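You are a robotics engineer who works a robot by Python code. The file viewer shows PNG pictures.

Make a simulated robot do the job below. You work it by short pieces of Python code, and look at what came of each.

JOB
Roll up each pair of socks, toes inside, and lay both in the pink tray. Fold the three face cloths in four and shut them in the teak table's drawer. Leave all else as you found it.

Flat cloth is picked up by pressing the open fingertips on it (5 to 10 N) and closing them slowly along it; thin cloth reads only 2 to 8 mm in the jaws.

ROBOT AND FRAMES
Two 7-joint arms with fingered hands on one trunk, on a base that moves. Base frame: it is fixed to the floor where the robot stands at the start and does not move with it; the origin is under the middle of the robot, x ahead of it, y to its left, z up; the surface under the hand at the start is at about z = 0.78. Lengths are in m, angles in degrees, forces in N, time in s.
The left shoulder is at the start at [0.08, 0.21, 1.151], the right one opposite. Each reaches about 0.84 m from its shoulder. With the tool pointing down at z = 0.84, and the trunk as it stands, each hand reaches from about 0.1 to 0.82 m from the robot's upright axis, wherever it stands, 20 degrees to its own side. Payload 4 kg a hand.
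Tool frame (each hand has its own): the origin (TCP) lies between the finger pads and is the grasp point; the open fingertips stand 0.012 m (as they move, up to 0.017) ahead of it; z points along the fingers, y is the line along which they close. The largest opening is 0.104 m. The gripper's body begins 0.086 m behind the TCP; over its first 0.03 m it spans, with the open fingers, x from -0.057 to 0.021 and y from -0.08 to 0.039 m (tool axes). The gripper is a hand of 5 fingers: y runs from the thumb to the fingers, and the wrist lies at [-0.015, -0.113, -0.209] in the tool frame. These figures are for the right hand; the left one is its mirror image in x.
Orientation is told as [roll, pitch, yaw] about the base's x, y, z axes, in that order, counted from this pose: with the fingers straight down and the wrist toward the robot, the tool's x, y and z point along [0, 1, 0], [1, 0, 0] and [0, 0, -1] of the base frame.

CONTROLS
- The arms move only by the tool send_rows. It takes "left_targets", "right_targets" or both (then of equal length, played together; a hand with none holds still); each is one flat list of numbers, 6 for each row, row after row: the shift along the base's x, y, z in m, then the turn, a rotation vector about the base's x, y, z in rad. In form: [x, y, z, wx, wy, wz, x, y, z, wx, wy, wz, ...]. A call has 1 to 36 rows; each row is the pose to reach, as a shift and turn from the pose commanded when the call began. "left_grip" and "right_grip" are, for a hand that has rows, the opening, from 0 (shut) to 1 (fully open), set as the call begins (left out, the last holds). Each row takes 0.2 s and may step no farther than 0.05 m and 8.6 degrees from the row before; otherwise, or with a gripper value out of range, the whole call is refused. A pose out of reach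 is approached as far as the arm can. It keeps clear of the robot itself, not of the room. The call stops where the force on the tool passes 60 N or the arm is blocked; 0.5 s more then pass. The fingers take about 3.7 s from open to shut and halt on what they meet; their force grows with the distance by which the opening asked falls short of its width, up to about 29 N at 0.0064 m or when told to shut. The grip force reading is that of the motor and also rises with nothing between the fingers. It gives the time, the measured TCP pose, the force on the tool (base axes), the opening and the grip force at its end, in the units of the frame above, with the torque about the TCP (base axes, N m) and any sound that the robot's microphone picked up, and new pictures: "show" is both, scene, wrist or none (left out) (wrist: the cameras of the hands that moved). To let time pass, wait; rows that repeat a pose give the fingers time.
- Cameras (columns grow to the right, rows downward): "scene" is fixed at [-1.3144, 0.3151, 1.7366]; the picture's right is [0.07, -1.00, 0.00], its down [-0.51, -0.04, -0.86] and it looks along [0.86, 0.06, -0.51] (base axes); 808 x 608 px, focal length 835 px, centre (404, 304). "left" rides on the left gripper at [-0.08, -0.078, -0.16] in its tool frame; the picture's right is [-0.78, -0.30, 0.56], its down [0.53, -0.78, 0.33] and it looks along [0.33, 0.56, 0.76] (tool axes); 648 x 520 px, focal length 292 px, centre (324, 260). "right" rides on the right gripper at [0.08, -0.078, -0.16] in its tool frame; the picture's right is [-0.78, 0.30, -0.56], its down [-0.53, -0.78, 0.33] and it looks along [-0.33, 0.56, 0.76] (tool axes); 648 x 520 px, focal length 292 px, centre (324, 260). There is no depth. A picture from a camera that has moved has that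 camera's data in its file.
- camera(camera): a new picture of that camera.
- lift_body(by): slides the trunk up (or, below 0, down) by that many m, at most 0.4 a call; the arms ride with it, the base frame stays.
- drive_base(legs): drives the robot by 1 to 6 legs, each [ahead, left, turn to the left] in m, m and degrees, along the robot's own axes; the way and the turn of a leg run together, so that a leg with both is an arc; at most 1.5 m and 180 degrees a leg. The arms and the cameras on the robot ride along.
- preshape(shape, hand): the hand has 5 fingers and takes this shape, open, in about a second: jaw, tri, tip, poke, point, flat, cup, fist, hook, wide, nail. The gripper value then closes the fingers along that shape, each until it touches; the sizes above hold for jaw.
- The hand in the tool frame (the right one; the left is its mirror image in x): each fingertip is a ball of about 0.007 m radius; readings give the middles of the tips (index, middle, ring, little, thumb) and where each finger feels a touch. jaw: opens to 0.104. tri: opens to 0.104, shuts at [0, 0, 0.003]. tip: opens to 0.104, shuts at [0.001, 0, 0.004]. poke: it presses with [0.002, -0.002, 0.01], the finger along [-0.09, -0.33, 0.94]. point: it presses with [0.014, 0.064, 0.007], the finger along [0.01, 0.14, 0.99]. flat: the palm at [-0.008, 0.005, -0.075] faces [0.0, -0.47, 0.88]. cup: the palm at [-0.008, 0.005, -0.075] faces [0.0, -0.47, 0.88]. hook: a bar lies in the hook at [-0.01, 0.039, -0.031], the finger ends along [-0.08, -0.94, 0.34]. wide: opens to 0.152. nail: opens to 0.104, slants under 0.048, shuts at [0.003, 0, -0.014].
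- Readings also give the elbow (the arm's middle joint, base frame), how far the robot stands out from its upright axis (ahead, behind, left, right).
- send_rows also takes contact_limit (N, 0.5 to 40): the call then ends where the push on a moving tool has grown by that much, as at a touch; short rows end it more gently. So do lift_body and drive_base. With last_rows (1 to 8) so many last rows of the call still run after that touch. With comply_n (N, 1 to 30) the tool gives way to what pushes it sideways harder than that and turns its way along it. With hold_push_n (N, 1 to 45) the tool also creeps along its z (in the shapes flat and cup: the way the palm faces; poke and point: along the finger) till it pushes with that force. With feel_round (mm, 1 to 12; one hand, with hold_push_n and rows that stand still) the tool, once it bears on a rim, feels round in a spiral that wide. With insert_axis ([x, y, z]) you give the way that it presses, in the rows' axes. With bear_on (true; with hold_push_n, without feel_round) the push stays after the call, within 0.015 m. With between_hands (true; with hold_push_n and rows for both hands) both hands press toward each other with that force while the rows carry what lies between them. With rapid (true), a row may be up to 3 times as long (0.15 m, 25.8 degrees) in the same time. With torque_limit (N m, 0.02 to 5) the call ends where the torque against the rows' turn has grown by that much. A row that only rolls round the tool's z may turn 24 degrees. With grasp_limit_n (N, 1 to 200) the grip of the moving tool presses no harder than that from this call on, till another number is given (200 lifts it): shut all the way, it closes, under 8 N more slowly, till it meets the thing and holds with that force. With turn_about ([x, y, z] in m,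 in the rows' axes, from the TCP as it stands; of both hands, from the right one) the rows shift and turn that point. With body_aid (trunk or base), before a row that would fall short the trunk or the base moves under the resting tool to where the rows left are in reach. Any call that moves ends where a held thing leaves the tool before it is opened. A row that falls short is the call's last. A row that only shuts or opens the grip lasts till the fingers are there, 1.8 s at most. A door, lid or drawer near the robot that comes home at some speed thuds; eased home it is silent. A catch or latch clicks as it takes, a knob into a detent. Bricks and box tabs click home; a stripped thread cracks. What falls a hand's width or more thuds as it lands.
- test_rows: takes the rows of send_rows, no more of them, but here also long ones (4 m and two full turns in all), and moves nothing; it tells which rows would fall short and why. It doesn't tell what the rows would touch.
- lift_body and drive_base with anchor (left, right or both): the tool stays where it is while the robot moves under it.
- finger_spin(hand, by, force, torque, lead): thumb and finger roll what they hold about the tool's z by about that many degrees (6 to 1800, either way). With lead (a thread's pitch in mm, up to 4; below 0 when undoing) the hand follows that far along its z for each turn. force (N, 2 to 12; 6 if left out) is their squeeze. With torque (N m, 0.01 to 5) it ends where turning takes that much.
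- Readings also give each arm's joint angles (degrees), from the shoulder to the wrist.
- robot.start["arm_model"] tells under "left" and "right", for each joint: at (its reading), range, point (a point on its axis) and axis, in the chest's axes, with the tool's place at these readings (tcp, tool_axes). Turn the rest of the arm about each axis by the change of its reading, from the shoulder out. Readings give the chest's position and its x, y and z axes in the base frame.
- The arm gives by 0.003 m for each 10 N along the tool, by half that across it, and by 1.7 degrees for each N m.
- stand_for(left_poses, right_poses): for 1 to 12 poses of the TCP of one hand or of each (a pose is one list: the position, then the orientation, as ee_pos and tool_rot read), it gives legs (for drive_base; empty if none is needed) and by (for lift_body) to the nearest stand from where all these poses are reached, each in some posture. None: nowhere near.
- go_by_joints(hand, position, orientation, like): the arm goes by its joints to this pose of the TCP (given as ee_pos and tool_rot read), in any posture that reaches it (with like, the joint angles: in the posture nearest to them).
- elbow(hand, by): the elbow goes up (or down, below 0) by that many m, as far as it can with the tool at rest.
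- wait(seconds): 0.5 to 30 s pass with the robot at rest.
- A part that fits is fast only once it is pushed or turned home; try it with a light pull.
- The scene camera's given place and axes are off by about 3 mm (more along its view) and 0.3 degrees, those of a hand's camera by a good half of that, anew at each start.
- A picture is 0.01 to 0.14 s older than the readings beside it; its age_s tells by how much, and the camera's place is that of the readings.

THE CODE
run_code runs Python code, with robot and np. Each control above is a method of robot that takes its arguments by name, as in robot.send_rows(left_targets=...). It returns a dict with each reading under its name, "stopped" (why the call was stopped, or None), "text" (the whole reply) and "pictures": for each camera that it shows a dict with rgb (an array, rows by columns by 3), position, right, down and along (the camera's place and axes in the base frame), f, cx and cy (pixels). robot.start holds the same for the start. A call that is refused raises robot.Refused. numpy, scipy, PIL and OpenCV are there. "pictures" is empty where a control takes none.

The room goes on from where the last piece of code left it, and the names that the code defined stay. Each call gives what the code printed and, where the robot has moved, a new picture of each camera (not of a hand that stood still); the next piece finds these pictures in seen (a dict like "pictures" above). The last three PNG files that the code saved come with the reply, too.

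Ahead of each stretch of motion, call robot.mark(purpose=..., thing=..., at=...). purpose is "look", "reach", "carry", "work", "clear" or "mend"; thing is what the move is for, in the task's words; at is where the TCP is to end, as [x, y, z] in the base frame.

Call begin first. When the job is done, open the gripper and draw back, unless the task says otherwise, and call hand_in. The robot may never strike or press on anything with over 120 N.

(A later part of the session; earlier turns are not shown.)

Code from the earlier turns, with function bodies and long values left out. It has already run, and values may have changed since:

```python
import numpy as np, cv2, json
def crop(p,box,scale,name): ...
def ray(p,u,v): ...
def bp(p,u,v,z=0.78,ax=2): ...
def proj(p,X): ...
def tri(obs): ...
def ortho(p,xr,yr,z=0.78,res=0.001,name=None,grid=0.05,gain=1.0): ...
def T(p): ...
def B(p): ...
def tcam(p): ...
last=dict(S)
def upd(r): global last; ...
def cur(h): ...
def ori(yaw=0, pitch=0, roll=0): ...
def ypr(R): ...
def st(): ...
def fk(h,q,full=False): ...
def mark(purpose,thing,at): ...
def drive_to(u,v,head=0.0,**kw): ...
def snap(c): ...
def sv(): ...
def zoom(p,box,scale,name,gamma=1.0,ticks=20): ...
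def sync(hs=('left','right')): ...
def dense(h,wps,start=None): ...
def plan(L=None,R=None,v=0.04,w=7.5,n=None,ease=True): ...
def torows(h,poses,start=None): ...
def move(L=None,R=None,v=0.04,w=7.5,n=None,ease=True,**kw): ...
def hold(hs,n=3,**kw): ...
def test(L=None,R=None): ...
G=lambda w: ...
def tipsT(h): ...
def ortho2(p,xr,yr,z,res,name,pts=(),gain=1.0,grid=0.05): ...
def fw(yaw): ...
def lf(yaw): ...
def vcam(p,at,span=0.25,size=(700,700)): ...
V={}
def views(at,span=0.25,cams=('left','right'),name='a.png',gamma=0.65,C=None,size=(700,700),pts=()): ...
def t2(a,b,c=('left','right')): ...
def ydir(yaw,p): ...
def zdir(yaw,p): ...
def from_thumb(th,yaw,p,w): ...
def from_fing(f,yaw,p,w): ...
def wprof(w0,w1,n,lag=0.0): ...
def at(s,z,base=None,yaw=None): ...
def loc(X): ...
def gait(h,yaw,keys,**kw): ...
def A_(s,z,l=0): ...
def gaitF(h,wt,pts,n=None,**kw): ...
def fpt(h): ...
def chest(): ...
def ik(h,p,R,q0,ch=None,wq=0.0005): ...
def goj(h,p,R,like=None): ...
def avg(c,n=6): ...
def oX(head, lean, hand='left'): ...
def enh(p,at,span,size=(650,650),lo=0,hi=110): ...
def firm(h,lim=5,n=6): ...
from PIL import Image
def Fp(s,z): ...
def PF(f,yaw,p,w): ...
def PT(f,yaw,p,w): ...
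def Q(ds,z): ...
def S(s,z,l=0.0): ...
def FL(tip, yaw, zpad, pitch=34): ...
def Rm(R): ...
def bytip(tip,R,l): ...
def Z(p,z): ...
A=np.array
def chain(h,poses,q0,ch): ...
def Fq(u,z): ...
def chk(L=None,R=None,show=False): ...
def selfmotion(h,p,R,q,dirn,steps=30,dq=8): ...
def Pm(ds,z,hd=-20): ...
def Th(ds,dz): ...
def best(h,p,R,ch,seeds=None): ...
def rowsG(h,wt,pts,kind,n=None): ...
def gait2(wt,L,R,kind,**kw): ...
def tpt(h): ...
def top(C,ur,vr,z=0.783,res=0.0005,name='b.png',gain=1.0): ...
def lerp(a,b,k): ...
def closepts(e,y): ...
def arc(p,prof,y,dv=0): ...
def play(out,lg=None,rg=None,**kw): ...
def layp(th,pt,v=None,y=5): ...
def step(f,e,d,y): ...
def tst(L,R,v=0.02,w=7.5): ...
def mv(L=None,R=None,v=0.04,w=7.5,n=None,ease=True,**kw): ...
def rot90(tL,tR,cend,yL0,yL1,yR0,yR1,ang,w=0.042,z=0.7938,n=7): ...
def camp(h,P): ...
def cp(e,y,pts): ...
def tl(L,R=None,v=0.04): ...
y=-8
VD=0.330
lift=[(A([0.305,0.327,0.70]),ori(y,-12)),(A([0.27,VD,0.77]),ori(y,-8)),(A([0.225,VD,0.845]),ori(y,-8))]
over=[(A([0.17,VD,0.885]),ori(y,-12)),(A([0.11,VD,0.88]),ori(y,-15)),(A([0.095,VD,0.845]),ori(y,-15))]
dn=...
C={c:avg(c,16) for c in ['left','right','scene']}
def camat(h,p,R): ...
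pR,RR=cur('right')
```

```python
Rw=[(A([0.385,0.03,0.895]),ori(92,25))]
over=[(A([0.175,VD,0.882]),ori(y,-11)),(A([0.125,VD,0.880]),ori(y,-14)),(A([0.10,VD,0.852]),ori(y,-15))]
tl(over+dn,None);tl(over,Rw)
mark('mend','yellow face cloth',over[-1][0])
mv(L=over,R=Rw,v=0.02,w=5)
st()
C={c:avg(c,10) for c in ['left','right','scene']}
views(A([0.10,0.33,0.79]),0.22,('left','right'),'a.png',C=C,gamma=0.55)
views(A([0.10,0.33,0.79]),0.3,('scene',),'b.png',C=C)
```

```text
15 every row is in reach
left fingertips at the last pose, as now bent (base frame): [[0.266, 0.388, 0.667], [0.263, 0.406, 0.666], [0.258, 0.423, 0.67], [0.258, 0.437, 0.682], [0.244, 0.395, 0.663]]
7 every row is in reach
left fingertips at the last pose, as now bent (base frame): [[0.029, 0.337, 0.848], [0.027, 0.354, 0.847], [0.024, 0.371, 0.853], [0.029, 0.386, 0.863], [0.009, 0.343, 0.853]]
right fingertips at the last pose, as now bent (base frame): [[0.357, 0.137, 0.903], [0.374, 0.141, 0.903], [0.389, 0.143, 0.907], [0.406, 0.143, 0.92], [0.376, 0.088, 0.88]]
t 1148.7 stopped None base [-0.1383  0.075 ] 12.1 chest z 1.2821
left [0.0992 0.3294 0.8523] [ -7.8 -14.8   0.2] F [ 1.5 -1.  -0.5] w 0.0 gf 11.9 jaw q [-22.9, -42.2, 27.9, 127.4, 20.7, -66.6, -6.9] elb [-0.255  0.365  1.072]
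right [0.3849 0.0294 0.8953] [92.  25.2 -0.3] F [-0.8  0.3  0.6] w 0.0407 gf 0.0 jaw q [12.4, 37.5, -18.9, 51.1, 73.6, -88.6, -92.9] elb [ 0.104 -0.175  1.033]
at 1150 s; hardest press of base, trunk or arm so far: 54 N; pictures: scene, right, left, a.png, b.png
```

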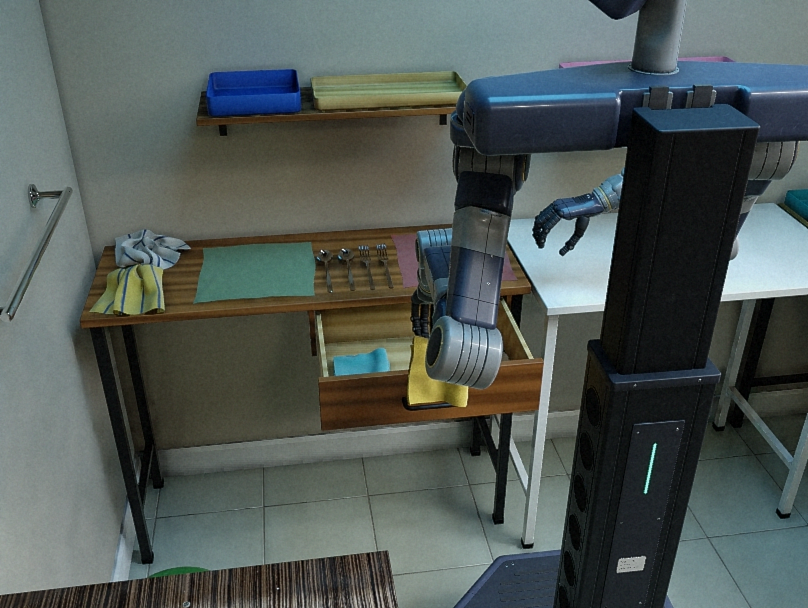

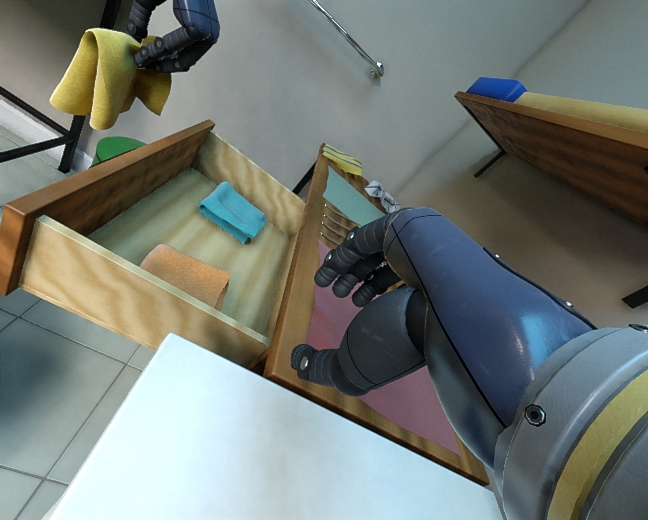

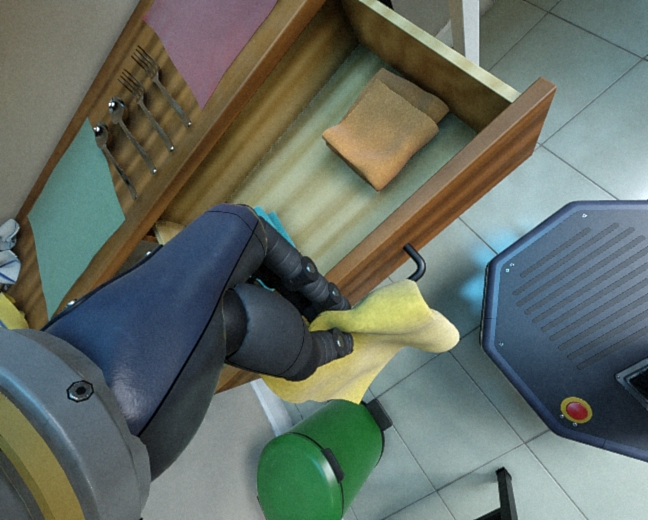

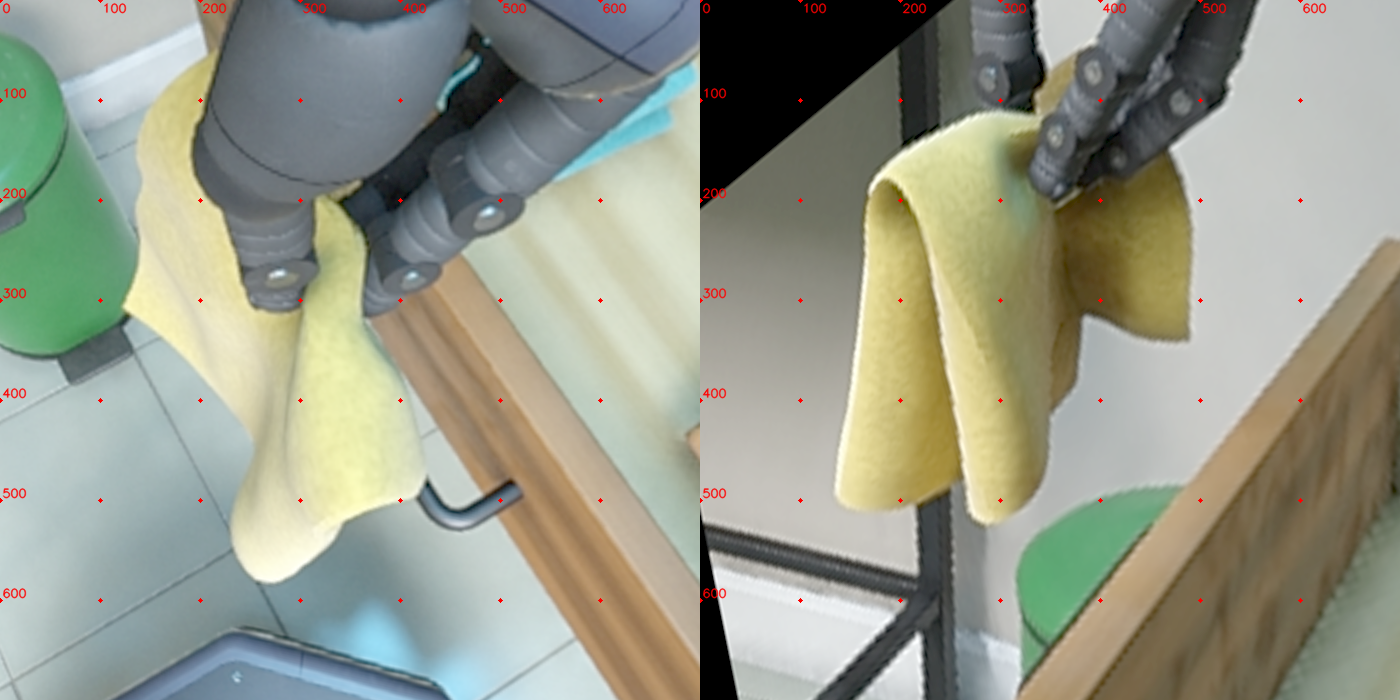

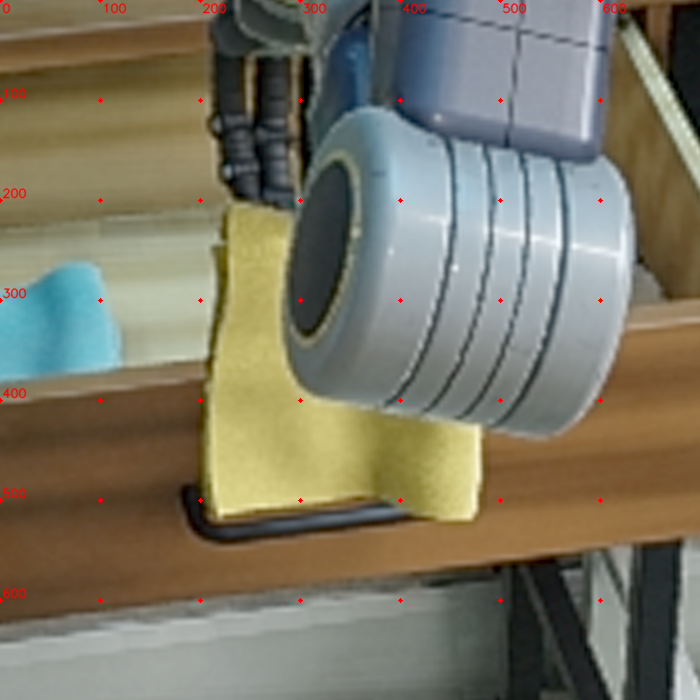

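```python
for z in (0.75,0.76,0.77,0.78,0.79,0.80):
    print(z,bp(V['right'],488,341,z),bp(V['right'],382,316,z),bp(V['right'],488,220,z+0.04))
print(bp(V['right'],690,238,0.754),bp(V['right'],320,695,0.754),bp(V['right'],385,695,0.754))
for z in (0.86,0.87,0.88): print(bp(V['right'],385,48,z),bp(V['scene'],228,207,z))
```

```text
0.75 [0.1048 0.4416 0.75  ] [0.0586 0.4468 0.75  ] [0.0952 0.4629 0.79  ]
0.76 [0.1127 0.42   0.76  ] [0.0684 0.425  0.76  ] [0.1051 0.4363 0.8   ]
0.77 [0.1207 0.3984 0.77  ] [0.0781 0.4032 0.77  ] [0.115  0.4097 0.81  ]
0.78 [0.1287 0.3768 0.78  ] [0.0879 0.3813 0.78  ] [0.1249 0.3831 0.82  ]
0.79 [0.1367 0.3552 0.79  ] [0.0977 0.3595 0.79  ] [0.1348 0.3565 0.83  ]
0.8 [0.1446 0.3335 0.8   ] [0.1075 0.3377 0.8   ] [0.1446 0.3299 0.84  ]
[0.1466 0.5741 0.754 ] [0.15   0.2065 0.754 ] [0.1648 0.2135 0.754 ]
[0.0655 0.432  0.86  ] [0.1146 0.3792 0.86  ]
[0.0822 0.3948 0.87  ] [0.0994 0.3816 0.87  ]
[0.0989 0.3575 0.88  ] [0.0842 0.384  0.88  ]
at 1150 s; hardest press of base, trunk or arm so far: 54 N; pictures: none, as the robot has not moved
```

```python
s1=[(A([0.092,0.345,0.822]),ori(10,-15)),(A([0.098,0.355,0.795]),ori(24,-15)),(A([0.125,0.350,0.789]),ori(24,-15)),(A([0.152,0.338,0.789]),ori(18,-15))]
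s2=[(A([0.18,0.331,0.787]),ori(6,-15)),(A([0.21,VD,0.775]),ori(-2,-13))]
s3=[(A([0.24,VD,0.735]),ori(-5,-8)),(A([0.27,VD,0.697]),ori(-6,-3)),(A([0.31,VD,0.685]),ori(-6,3)),(A([0.34,VD,0.67]),ori(-6,10))]
tl(s1+s2+s3,None,0.03)
mark('mend','yellow face cloth',s1[-1][0])
mv(L=s1,v=0.012,w=5)
st()
C={c:avg(c,10) for c in ['left','right','scene']}
views(A([0.14,0.34,0.75]),0.22,('left','right'),'a.png',C=C,gamma=0.55)
views(A([0.14,0.34,0.75]),0.25,('scene',),'b.png',C=C)
```

```text
19 every row is in reach
left fingertips at the last pose, as now bent (base frame): [[0.265, 0.388, 0.667], [0.263, 0.406, 0.666], [0.257, 0.423, 0.67], [0.257, 0.437, 0.682], [0.244, 0.394, 0.663]]
t 1153.4 stopped None base [-0.1383  0.075 ] 12.1 chest z 1.282
left [0.1517 0.3375 0.7894] [ 18.  -15.1   0.2] F [-0.1 -1.  -0.6] w 0.0 gf 12.1 jaw q [-9.7, -26.8, 16.4, 111.8, 1.9, -64.6, 14.2] elb [-0.206  0.31   1.023]
right [0.3848 0.0291 0.895 ] [91.8 25.1 -0.3] F [-0.8  0.3  0.5] w 0.0407 gf 0.1 jaw q [12.5, 37.4, -18.9, 51.3, 73.6, -88.5, -92.7] elb [ 0.103 -0.175  1.032]
at 1154 s; hardest press of base, trunk or arm so far: 54 N; pictures: scene, left, a.png, b.png
```

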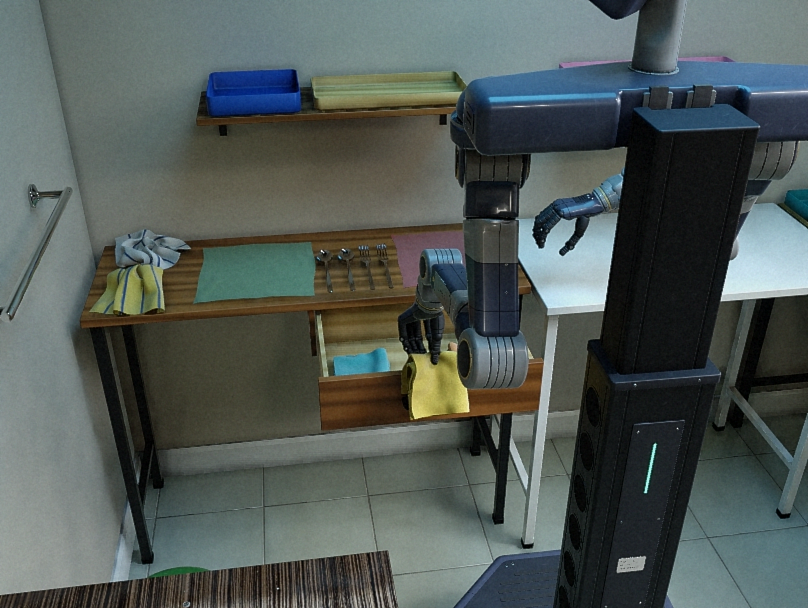

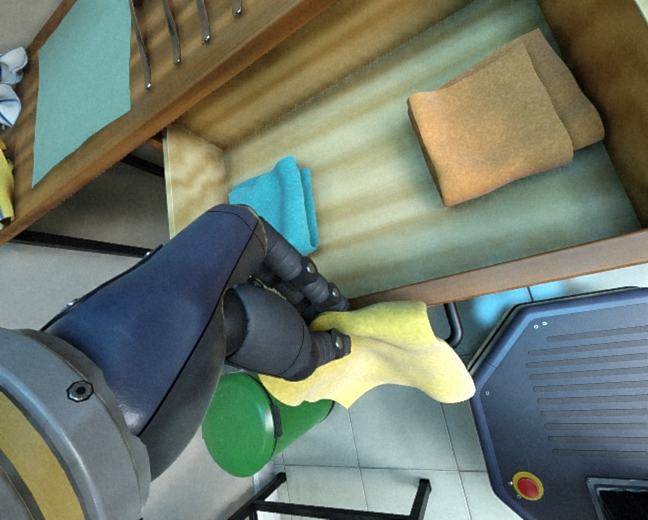

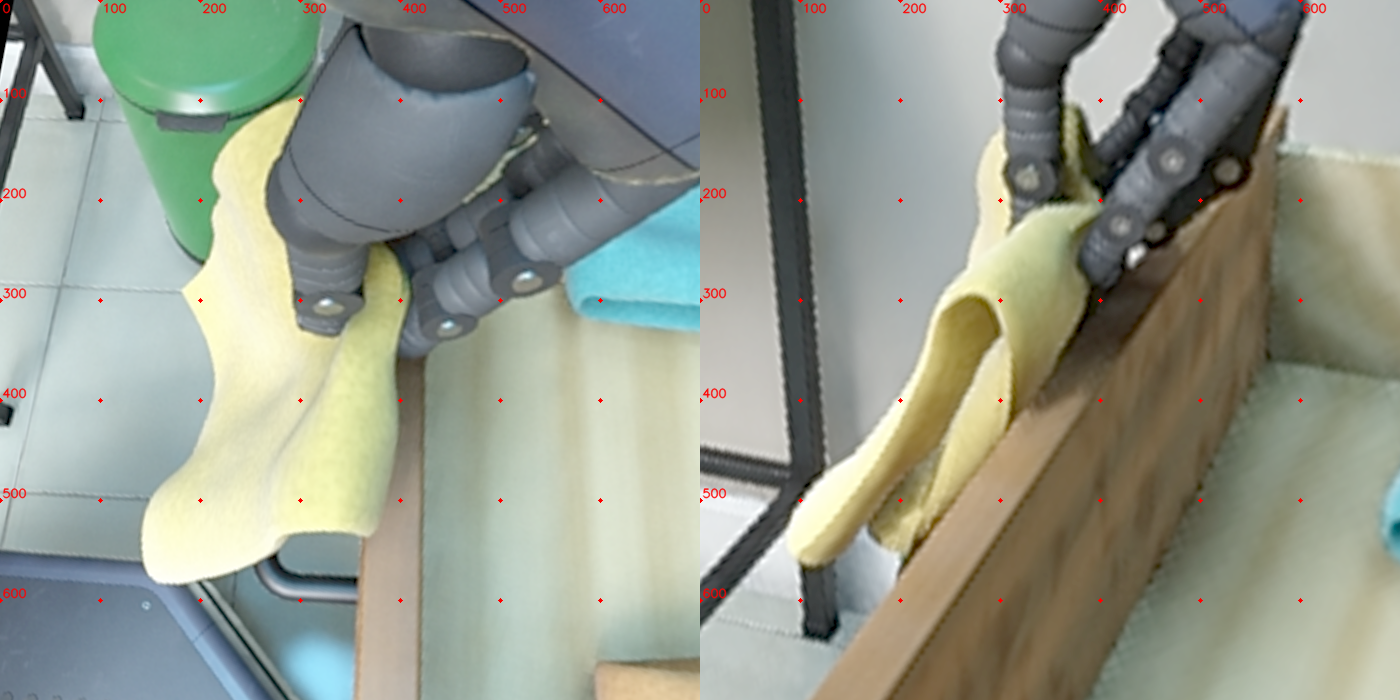

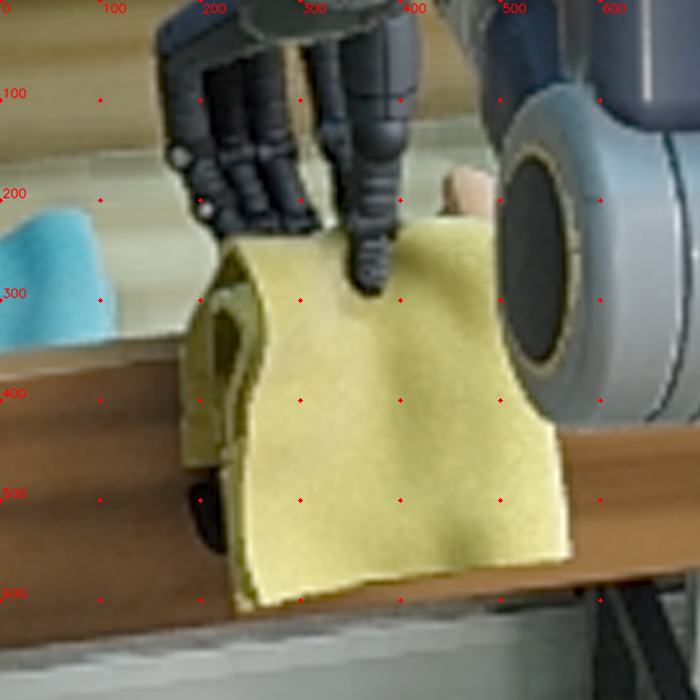

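```python
C={c:avg(c,24) for c in ['scene']}
views(A([0.125,0.385,0.745]),0.15,('scene',),'b.png',C=C,gamma=0.5,size=(900,900))
def bpu(Vc,x,y,u):
    a=bp(Vc,x,y,0.0);o=Vc['position'];d=a-o;return o+d*(u-o[0])/d[0]
im=Image.fromarray(C['scene']['rgb'][340:430,390:440]).resize((600,1080),Image.BICUBIC)
Image.fromarray((255*(np.array(im)/255.)**0.55).astype(np.uint8)).save('a.png')
```

```text
at 1154 s; hardest press of base, trunk or arm so far: 54 N; pictures: b.png, a.png
```

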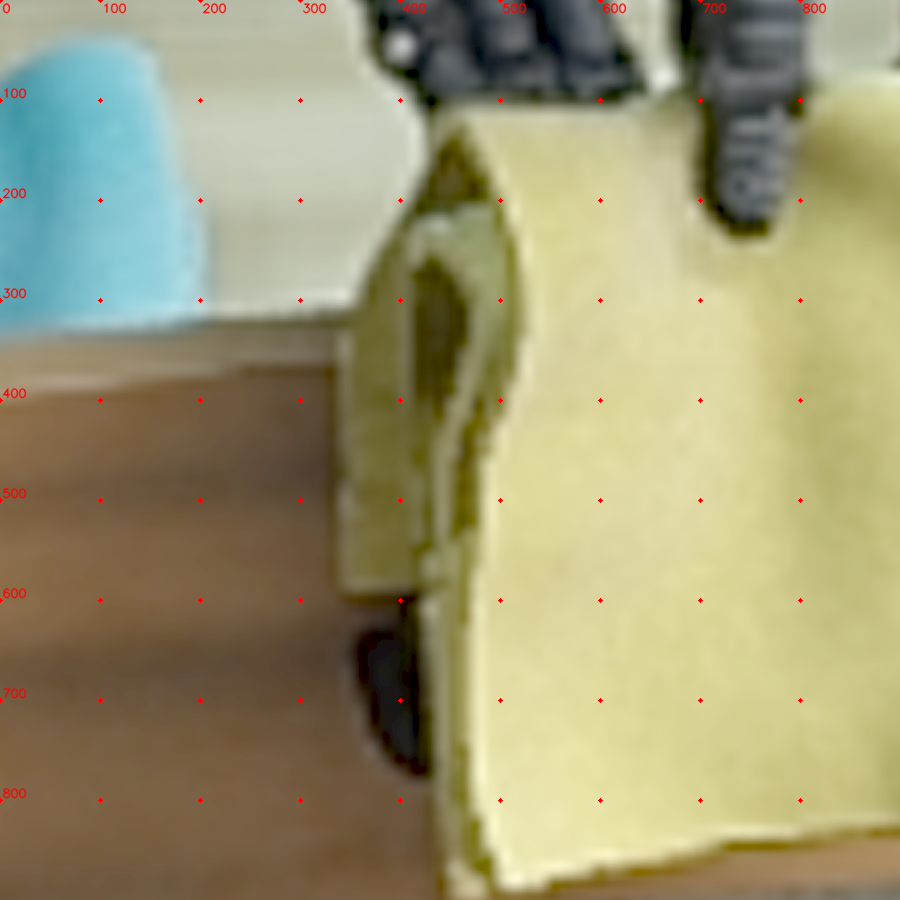

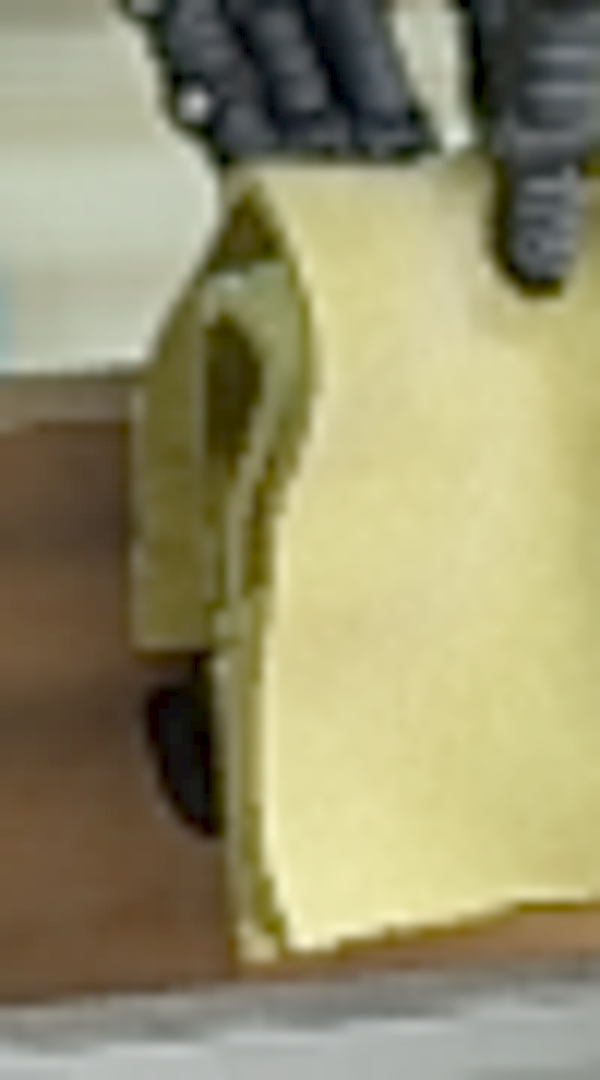

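```python
Vs=V['scene']
for nm,(x_,y_),us in (('front corner',(343,595),(0.135,0.145)),('front mid',(345,330),(0.145,)),('fold',(450,112),(0.125,0.135,0.145)),('back corner',(500,890),(0.075,0.085,0.095,0.105)),('back inner',(455,890),(0.085,0.095)),('inner fold',(430,220),(0.125,0.135))):
    print(nm,[bpu(Vs,x_,y_,u) for u in us])
C={c:avg(c,10) for c in ['left','right','scene']}
views(A([0.14,0.34,0.75]),0.22,('left','right'),'a.png',C=C,gamma=0.55)
Vl=V['left']
for z in (0.68,0.69,0.70): print(bp(Vl,183,290,z),bp(Vl,150,575,z))
views(A([0.14,0.34,0.75]),0.25,('scene',),'b.png',C=C)
X,e=tri([(Vl,183,290),(V['scene'],255,607)]);print(X,e)
X,e=tri([(Vl,150,578),(V['scene'],570,556)]);print(X,e)
import os;os.remove('a.png');os.remove('b.png')
```

```text
front corner [array([0.135 , 0.4018, 0.7092]), array([0.145 , 0.4004, 0.7016])]
front mid [array([0.145 , 0.3997, 0.7571])]
fold [array([0.125 , 0.385 , 0.8131]), array([0.135 , 0.3835, 0.8062]), array([0.145 , 0.3819, 0.7993])]
back corner [array([0.075 , 0.3843, 0.6906]), array([0.085 , 0.3827, 0.6825]), array([0.095 , 0.3811, 0.6744]), array([0.105 , 0.3795, 0.6663])]
back inner [array([0.085 , 0.3903, 0.6834]), array([0.095 , 0.3887, 0.6754])]
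inner fold [array([0.125 , 0.3883, 0.7921]), array([0.135 , 0.3868, 0.785 ])]
[0.064  0.3921 0.68  ] [0.0705 0.274  0.68  ]
[0.0669 0.3872 0.69  ] [0.0732 0.2732 0.69  ]
[0.0698 0.3822 0.7   ] [0.0759 0.2724 0.7   ]
[0.0687 0.3859 0.6948] [np.float64(0.001154271496227774), np.float64(0.001154271496227723)]
[0.0753 0.2721 0.6968] [np.float64(0.00046078851390448316), np.float64(0.00046078851390438726)]
at 1154 s; hardest press of base, trunk or arm so far: 54 N; pictures: none, as the robot has not moved
```

```python
VD=0.333
s2=[(A([0.18,0.334,0.787]),ori(8,-15)),(A([0.208,VD,0.775]),ori(2,-13)),(A([0.232,VD,0.745]),ori(0,-10)),(A([0.245,VD,0.715]),ori(0,-7))]
s3=[(A([0.27,VD,0.695]),ori(0,-3)),(A([0.305,VD,0.685]),ori(0,3)),(A([0.335,VD,0.67]),ori(0,10))]
tl(s2+s3,None,0.03)
mark('carry','yellow face cloth',s3[-1][0])
mv(L=s2,v=0.012,w=5)
st()
C={c:avg(c,10) for c in ['left','right','scene']}
views(A([0.20,0.335,0.72]),0.22,('left','right'),'a.png',C=C,gamma=0.55)
views(A([0.20,0.335,0.73]),0.25,('scene',),'b.png',C=C)
```

```text
11 every row is in reach
left fingertips at the last pose, as now bent (base frame): [[0.26, 0.391, 0.667], [0.256, 0.408, 0.666], [0.249, 0.424, 0.67], [0.247, 0.438, 0.682], [0.239, 0.396, 0.663]]
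t 1156.6 stopped None base [-0.1383  0.075 ] 12.1 chest z 1.282
left [0.2449 0.3325 0.715 ] [-0.1 -7.1 -0. ] F [ 0.3  0.5 -1.3] w 0.0 gf 12.1 jaw q [-14.9, -12.2, 23.7, 86.7, 11.5, -46.0, -12.5] elb [-0.136  0.302  0.993]
right [0.3849 0.0292 0.895 ] [91.8 25.1 -0.3] F [-0.8  0.3  0.5] w 0.0407 gf 0.1 jaw q [12.5, 37.3, -18.9, 51.4, 73.5, -88.5, -92.7] elb [ 0.103 -0.175  1.032]
at 1157 s; hardest press of base, trunk or arm so far: 54 N; pictures: scene, left, a.png, b.png
```

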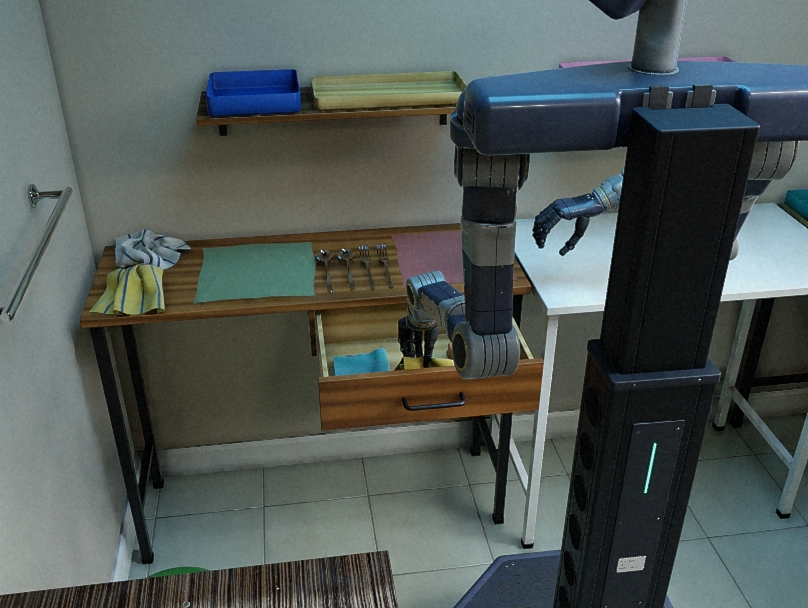

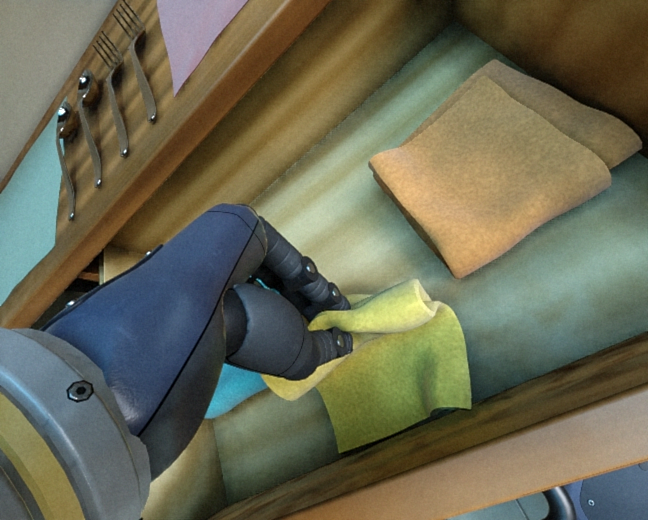

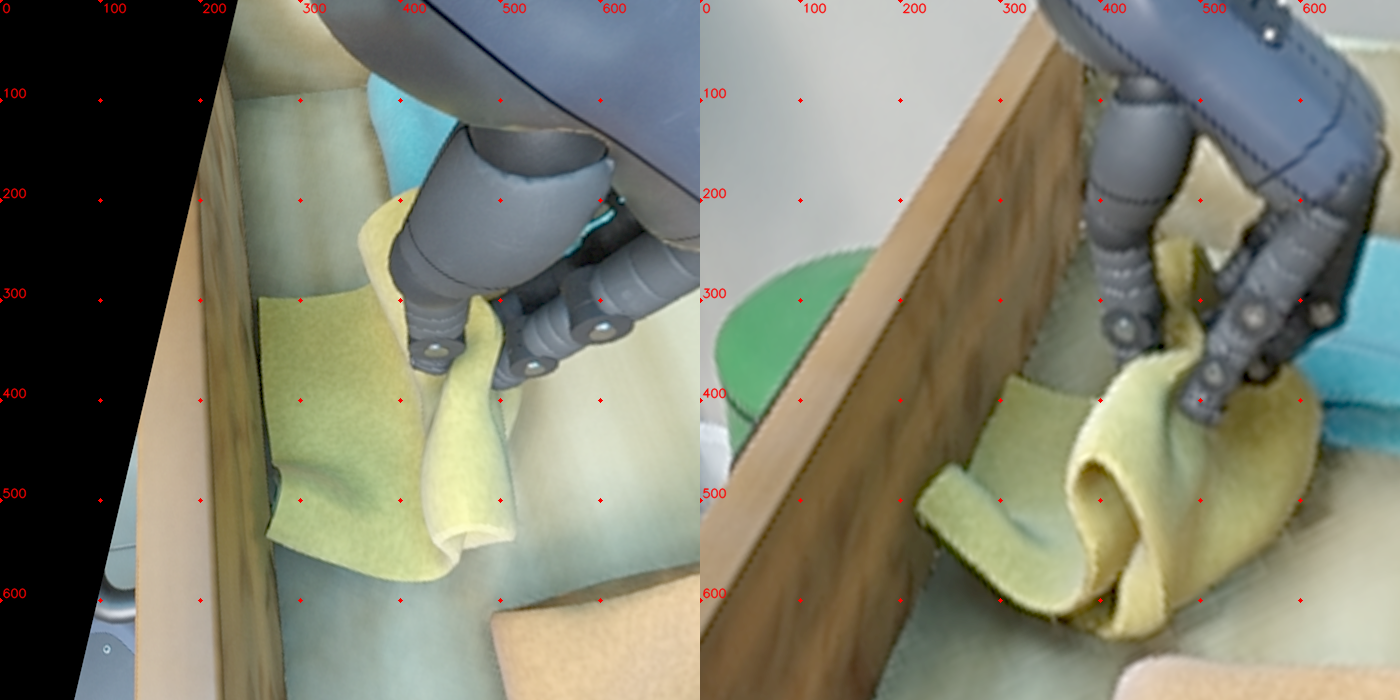

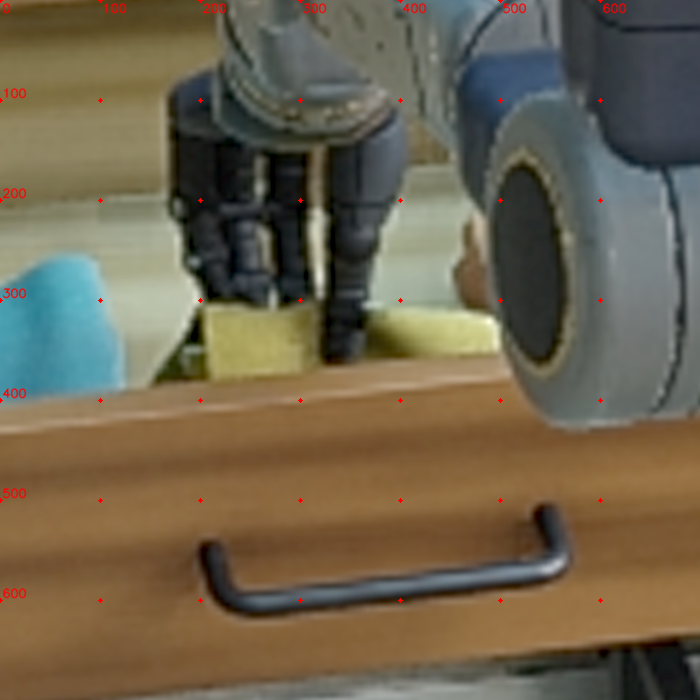

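```python
s3=[(A([0.275,VD,0.708]),ori(0,-2)),(A([0.315,VD,0.700]),ori(0,5))]
mv(L=s3,v=0.012,w=5)
st()
C={c:avg(c,10) for c in ['left','right','scene']}
views(A([0.27,0.335,0.67]),0.22,('left','right'),'a.png',C=C,gamma=0.55)
views(A([0.29,0.335,0.69]),0.25,('scene',),'b.png',C=C)
```

```text
t 1158.6 stopped None base [-0.1383  0.075 ] 12.1 chest z 1.282
left [0.3152 0.3325 0.7001] [0.  5.2 0.1] F [-0.3 -0.9 -1. ] w 0.0 gf 12.4 jaw q [-15.0, -5.3, 25.8, 74.3, 18.0, -28.7, -22.1] elb [-0.102  0.293  0.985]
right [0.385  0.0291 0.8949] [91.8 25.1 -0.2] F [-0.8  0.3  0.4] w 0.0407 gf 0.0 jaw q [12.5, 37.3, -18.9, 51.5, 73.5, -88.5, -92.7] elb [ 0.103 -0.175  1.032]
at 1159 s; hardest press of base, trunk or arm so far: 54 N; pictures: scene, left, a.png, b.png
```

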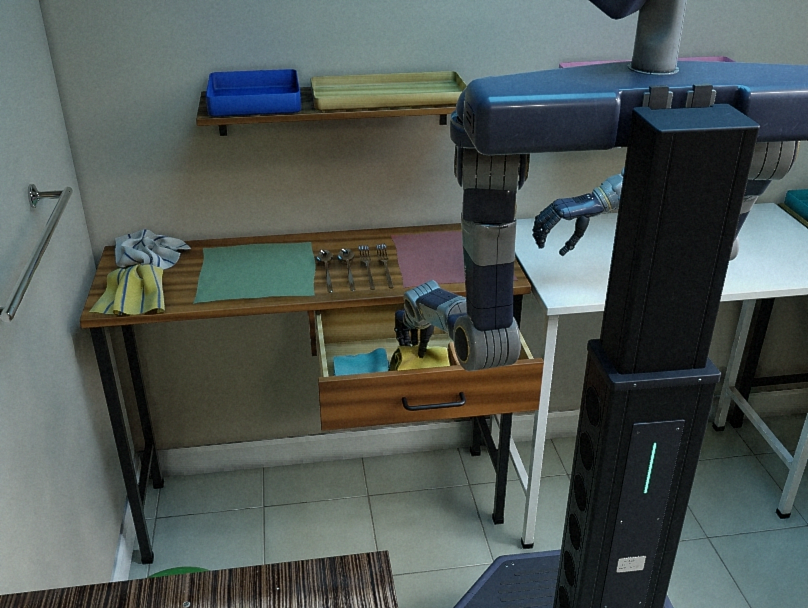

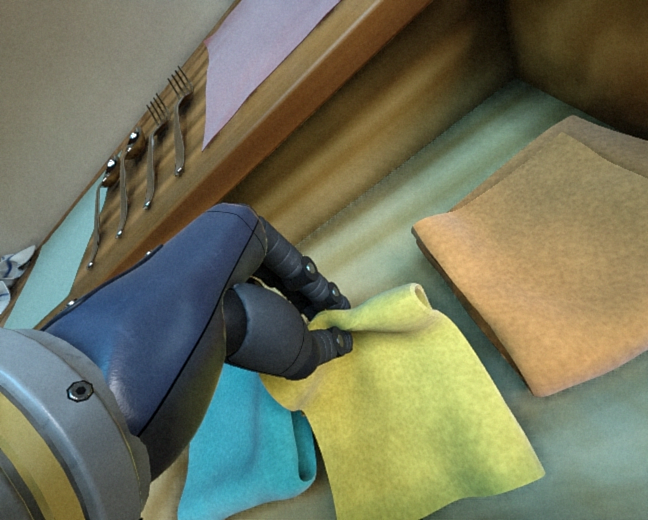

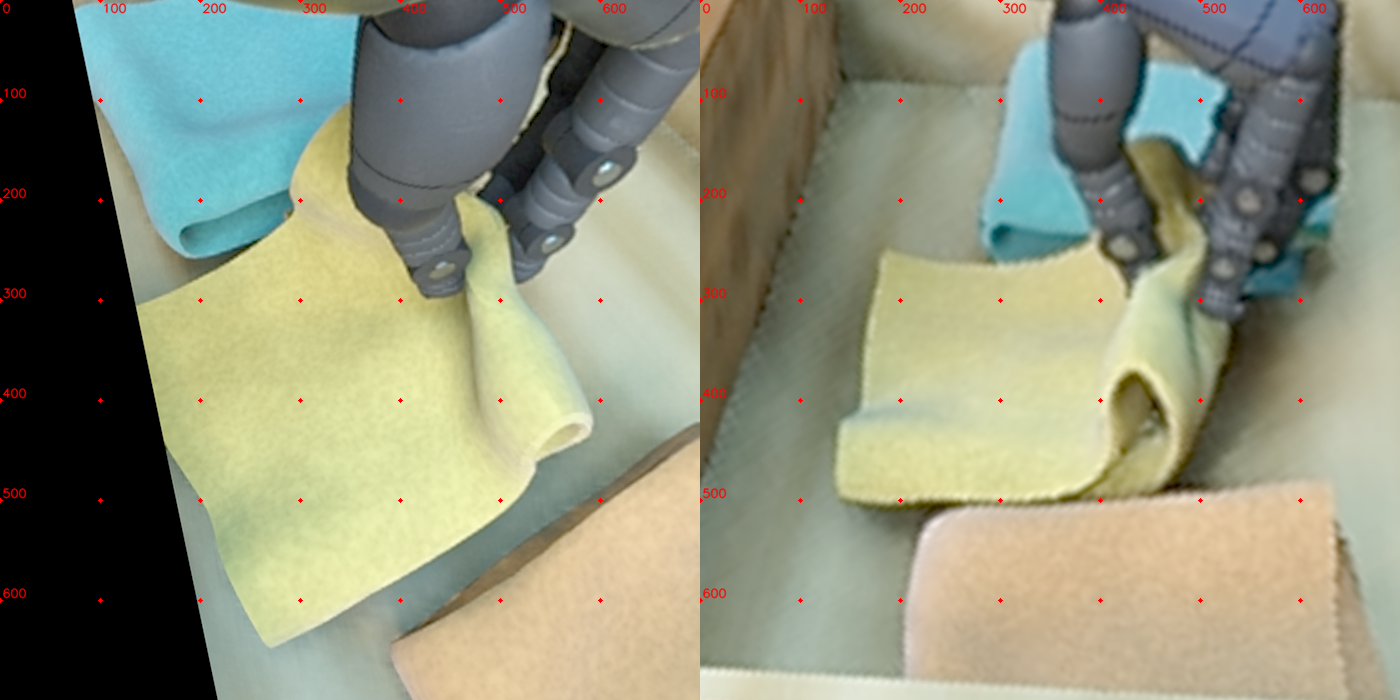

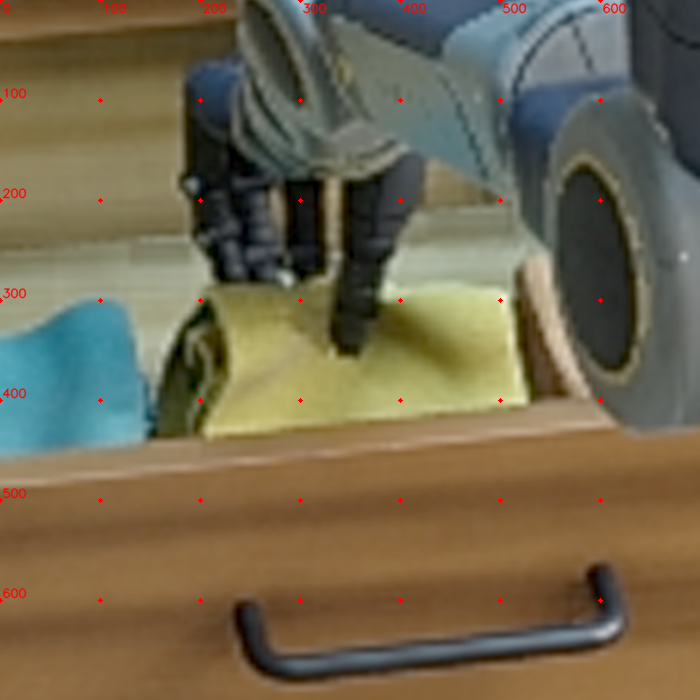

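```python
VD=0.330;y=0
s4=[(A([0.333,VD,0.686]),ori(y,8)),(A([0.342,VD,0.6705]),ori(y,10))]
th=A([0.333,VD,0.6635])
assert tst(s4+[PT(Z(th,0.664),y,11,0.015),PT(th,y,13,0.03),PT(th,y,15,0.042)],None,0.008)
mv(L=s4,v=0.010,w=5)
st()
C0={c:avg(c,4) for c in ['left','right','scene']}
mark('clear','yellow face cloth',PT(th,y,15,0.042)[0])
gait('left',y,[(0.042,[(Z(th,0.664),11),(th,13),(th,15)])],grasp_limit_n=200)
st()
C={c:avg(c,8) for c in ['left','right','scene']}
views(A([0.30,0.335,0.66]),0.22,('left','right'),'c.png',C=C0,gamma=0.55)
views(A([0.30,0.335,0.66]),0.22,('left','right'),'a.png',C=C,gamma=0.55)
views(A([0.32,0.335,0.67]),0.25,('scene',),'b.png',C=C)
```

```text
10 every row is in reach
t 1160.1 stopped None base [-0.1383  0.075 ] 12.1 chest z 1.2821
left [0.3416 0.3296 0.672 ] [0.1 9.9 0.1] F [-2.1 -1.   4.1] w 0.0 gf 12.3 jaw q [-14.7, -0.2, 27.7, 62.2, 30.5, -18.1, -37.9] elb [-0.076  0.284  0.982]
right [0.3846 0.029  0.8951] [91.8 25.2 -0.3] F [-0.7  0.2  0.5] w 0.0407 gf 0.0 jaw q [12.5, 37.3, -18.9, 51.5, 73.5, -88.5, -92.7] elb [ 0.103 -0.175  1.032]
t 1162.3 stopped None base [-0.1383  0.075 ] 12.1 chest z 1.282
left [0.3586 0.33   0.6736] [ 0.2 14.8  0.1] F [-1.9 -1.8  3.7] w 0.0409 gf 0.1 jaw q [-13.2, 1.3, 27.3, 58.5, 50.0, -13.3, -58.2] elb [-0.068  0.282  0.982]
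right [0.3848 0.029  0.8951] [91.9 25.1 -0.3] F [-0.8  0.2  0.5] w 0.0407 gf 0.0 jaw q [12.5, 37.3, -18.9, 51.4, 73.5, -88.5, -92.7] elb [ 0.103 -0.175  1.032]
at 1162 s; hardest press of base, trunk or arm so far: 54 N; pictures: scene, left, c.png, a.png, b.png
```

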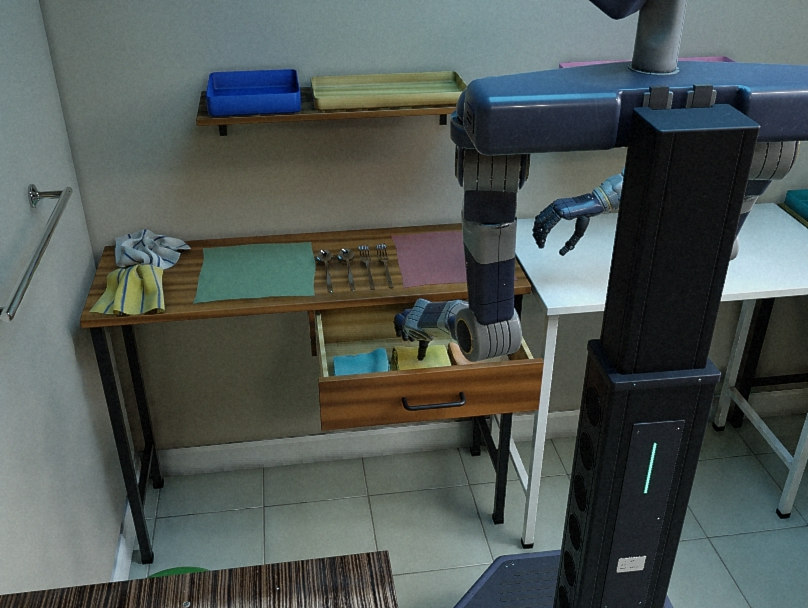

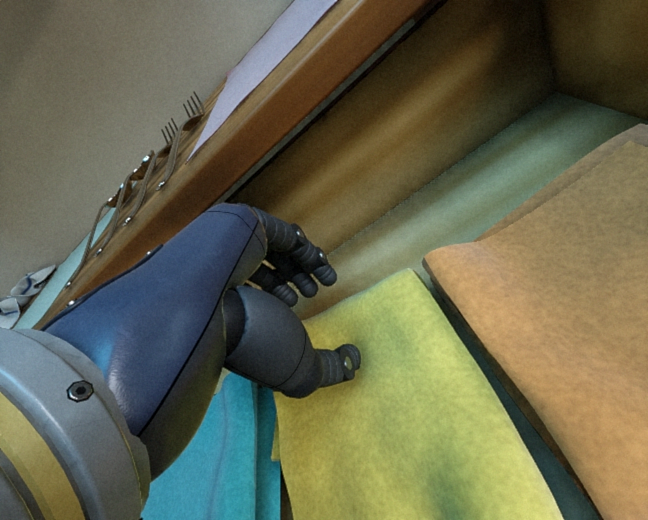

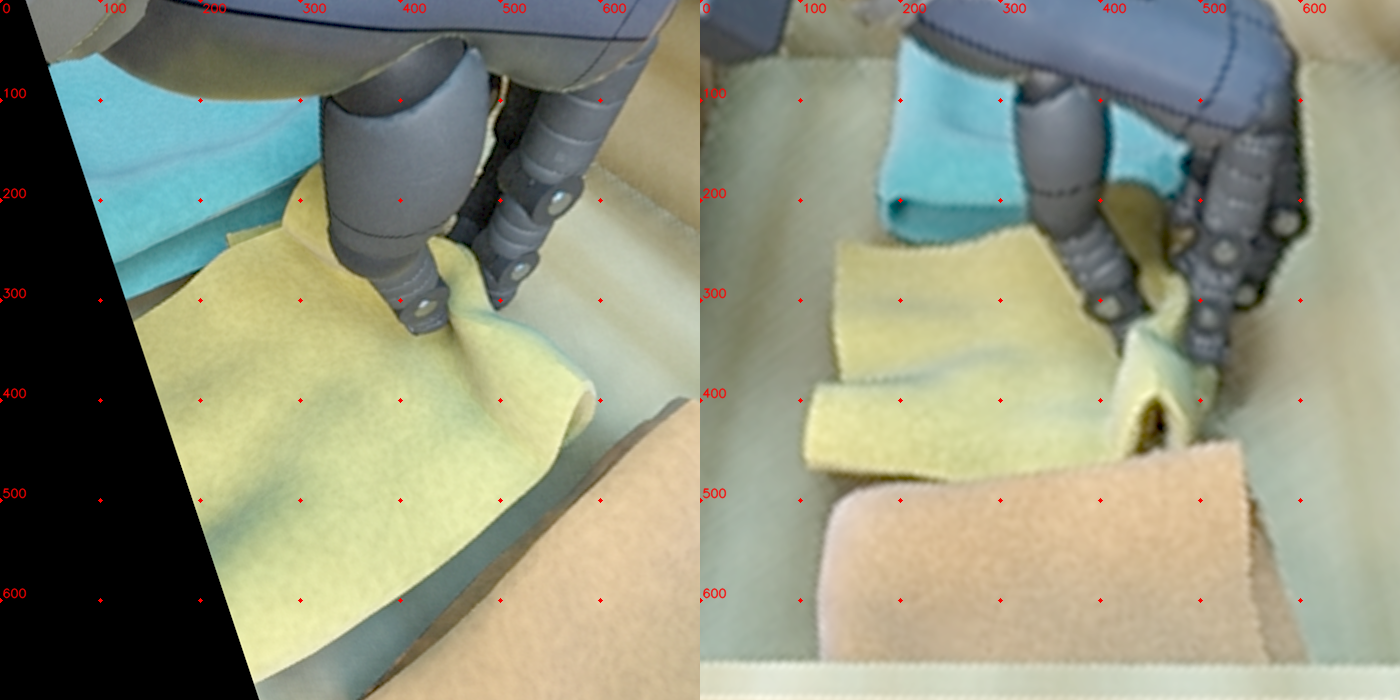

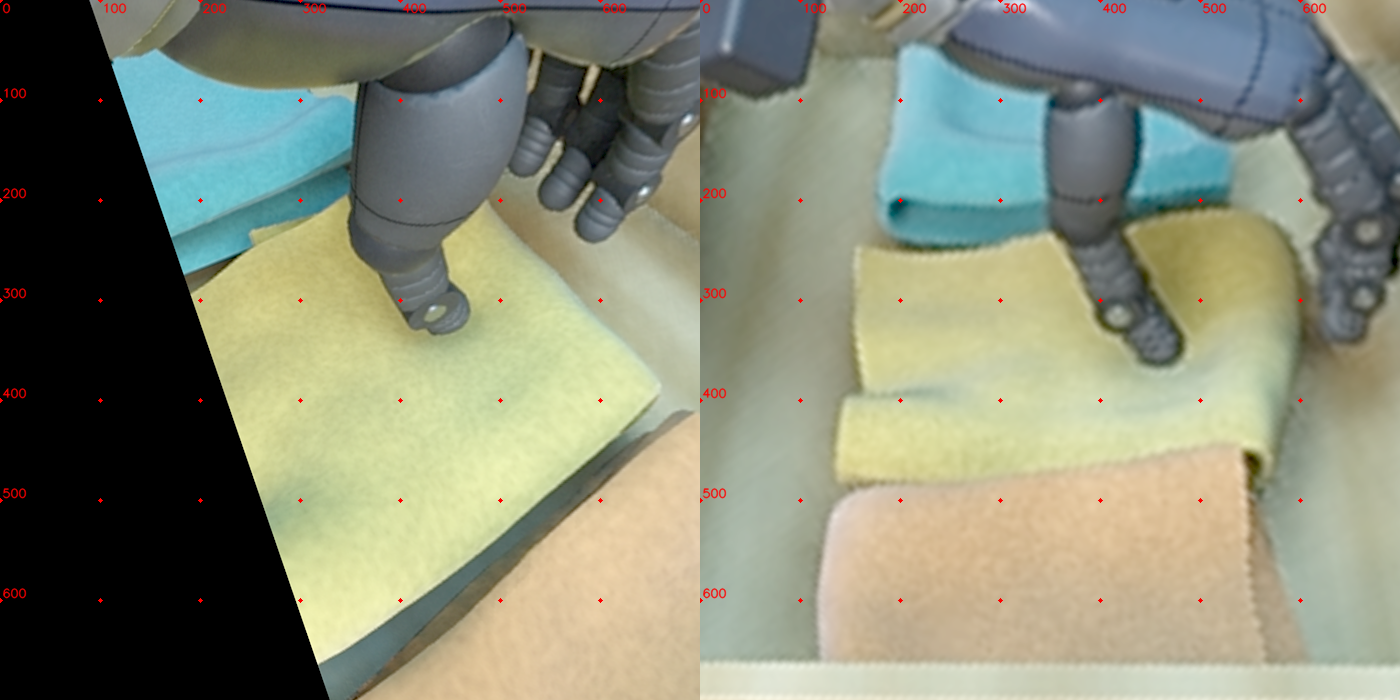

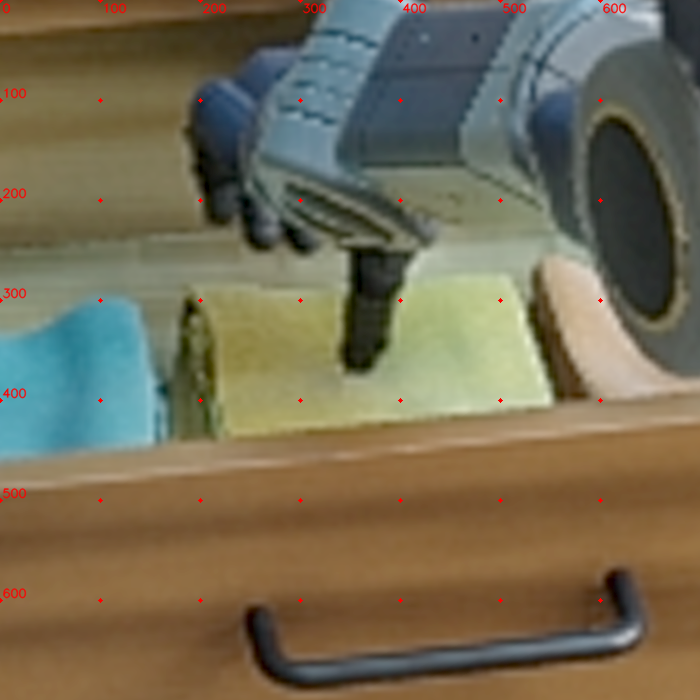

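```python
Vl,Vr,Vs=V['left'],V['right'],V['scene']
for z in (0.643,0.648,0.655): print('low corner',bp(Vl,250,230,z),'edge',bp(Vl,256,245,z),bp(Vl,320,212,z))
for z in (0.65,0.655,0.66,0.665): print('top NL',bp(Vr,156,247,z),'top NR',bp(Vr,137,478,z))
t2((660,388),(555,455))
for z in (0.66,0.67,0.68): print('fold L',bp(Vr,560,212,z),bp(Vs,195,288,z))
C={c:avg(c,16) for c in ['left','right','scene']}
views(A([0.30,0.39,0.655]),0.12,('left','right'),'a.png',C=C,gamma=0.55)
views(A([0.345,0.385,0.66]),0.10,('scene',),'b.png',C=C,gamma=0.5)
```

```text
low corner [0.3044 0.417  0.643 ] edge [0.3025 0.4081 0.643 ] [0.334  0.4106 0.643 ]
low corner [0.3026 0.412  0.648 ] edge [0.3008 0.4033 0.648 ] [0.3313 0.4057 0.648 ]
low corner [0.3001 0.4049 0.655 ] edge [0.2983 0.3966 0.655 ] [0.3275 0.3989 0.655 ]
top NL [0.2309 0.4054 0.65  ] top NR [0.2379 0.2848 0.65  ]
top NL [0.232  0.3981 0.655 ] top NR [0.2389 0.2792 0.655 ]
top NL [0.2331 0.3908 0.66  ] top NR [0.2399 0.2736 0.66  ]
top NL [0.2341 0.3836 0.665 ] top NR [0.2409 0.268  0.665 ]
[0.3589 0.2705 0.6737] err 0.0001
fold L [0.3717 0.4151 0.66  ] [0.3834 0.3821 0.66  ]
fold L [0.3699 0.3999 0.67  ] [0.3686 0.384  0.67  ]
fold L [0.3681 0.3846 0.68  ] [0.3537 0.386  0.68  ]
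at 1162 s; hardest press of base, trunk or arm so far: 54 N; pictures: a.png, b.png
```

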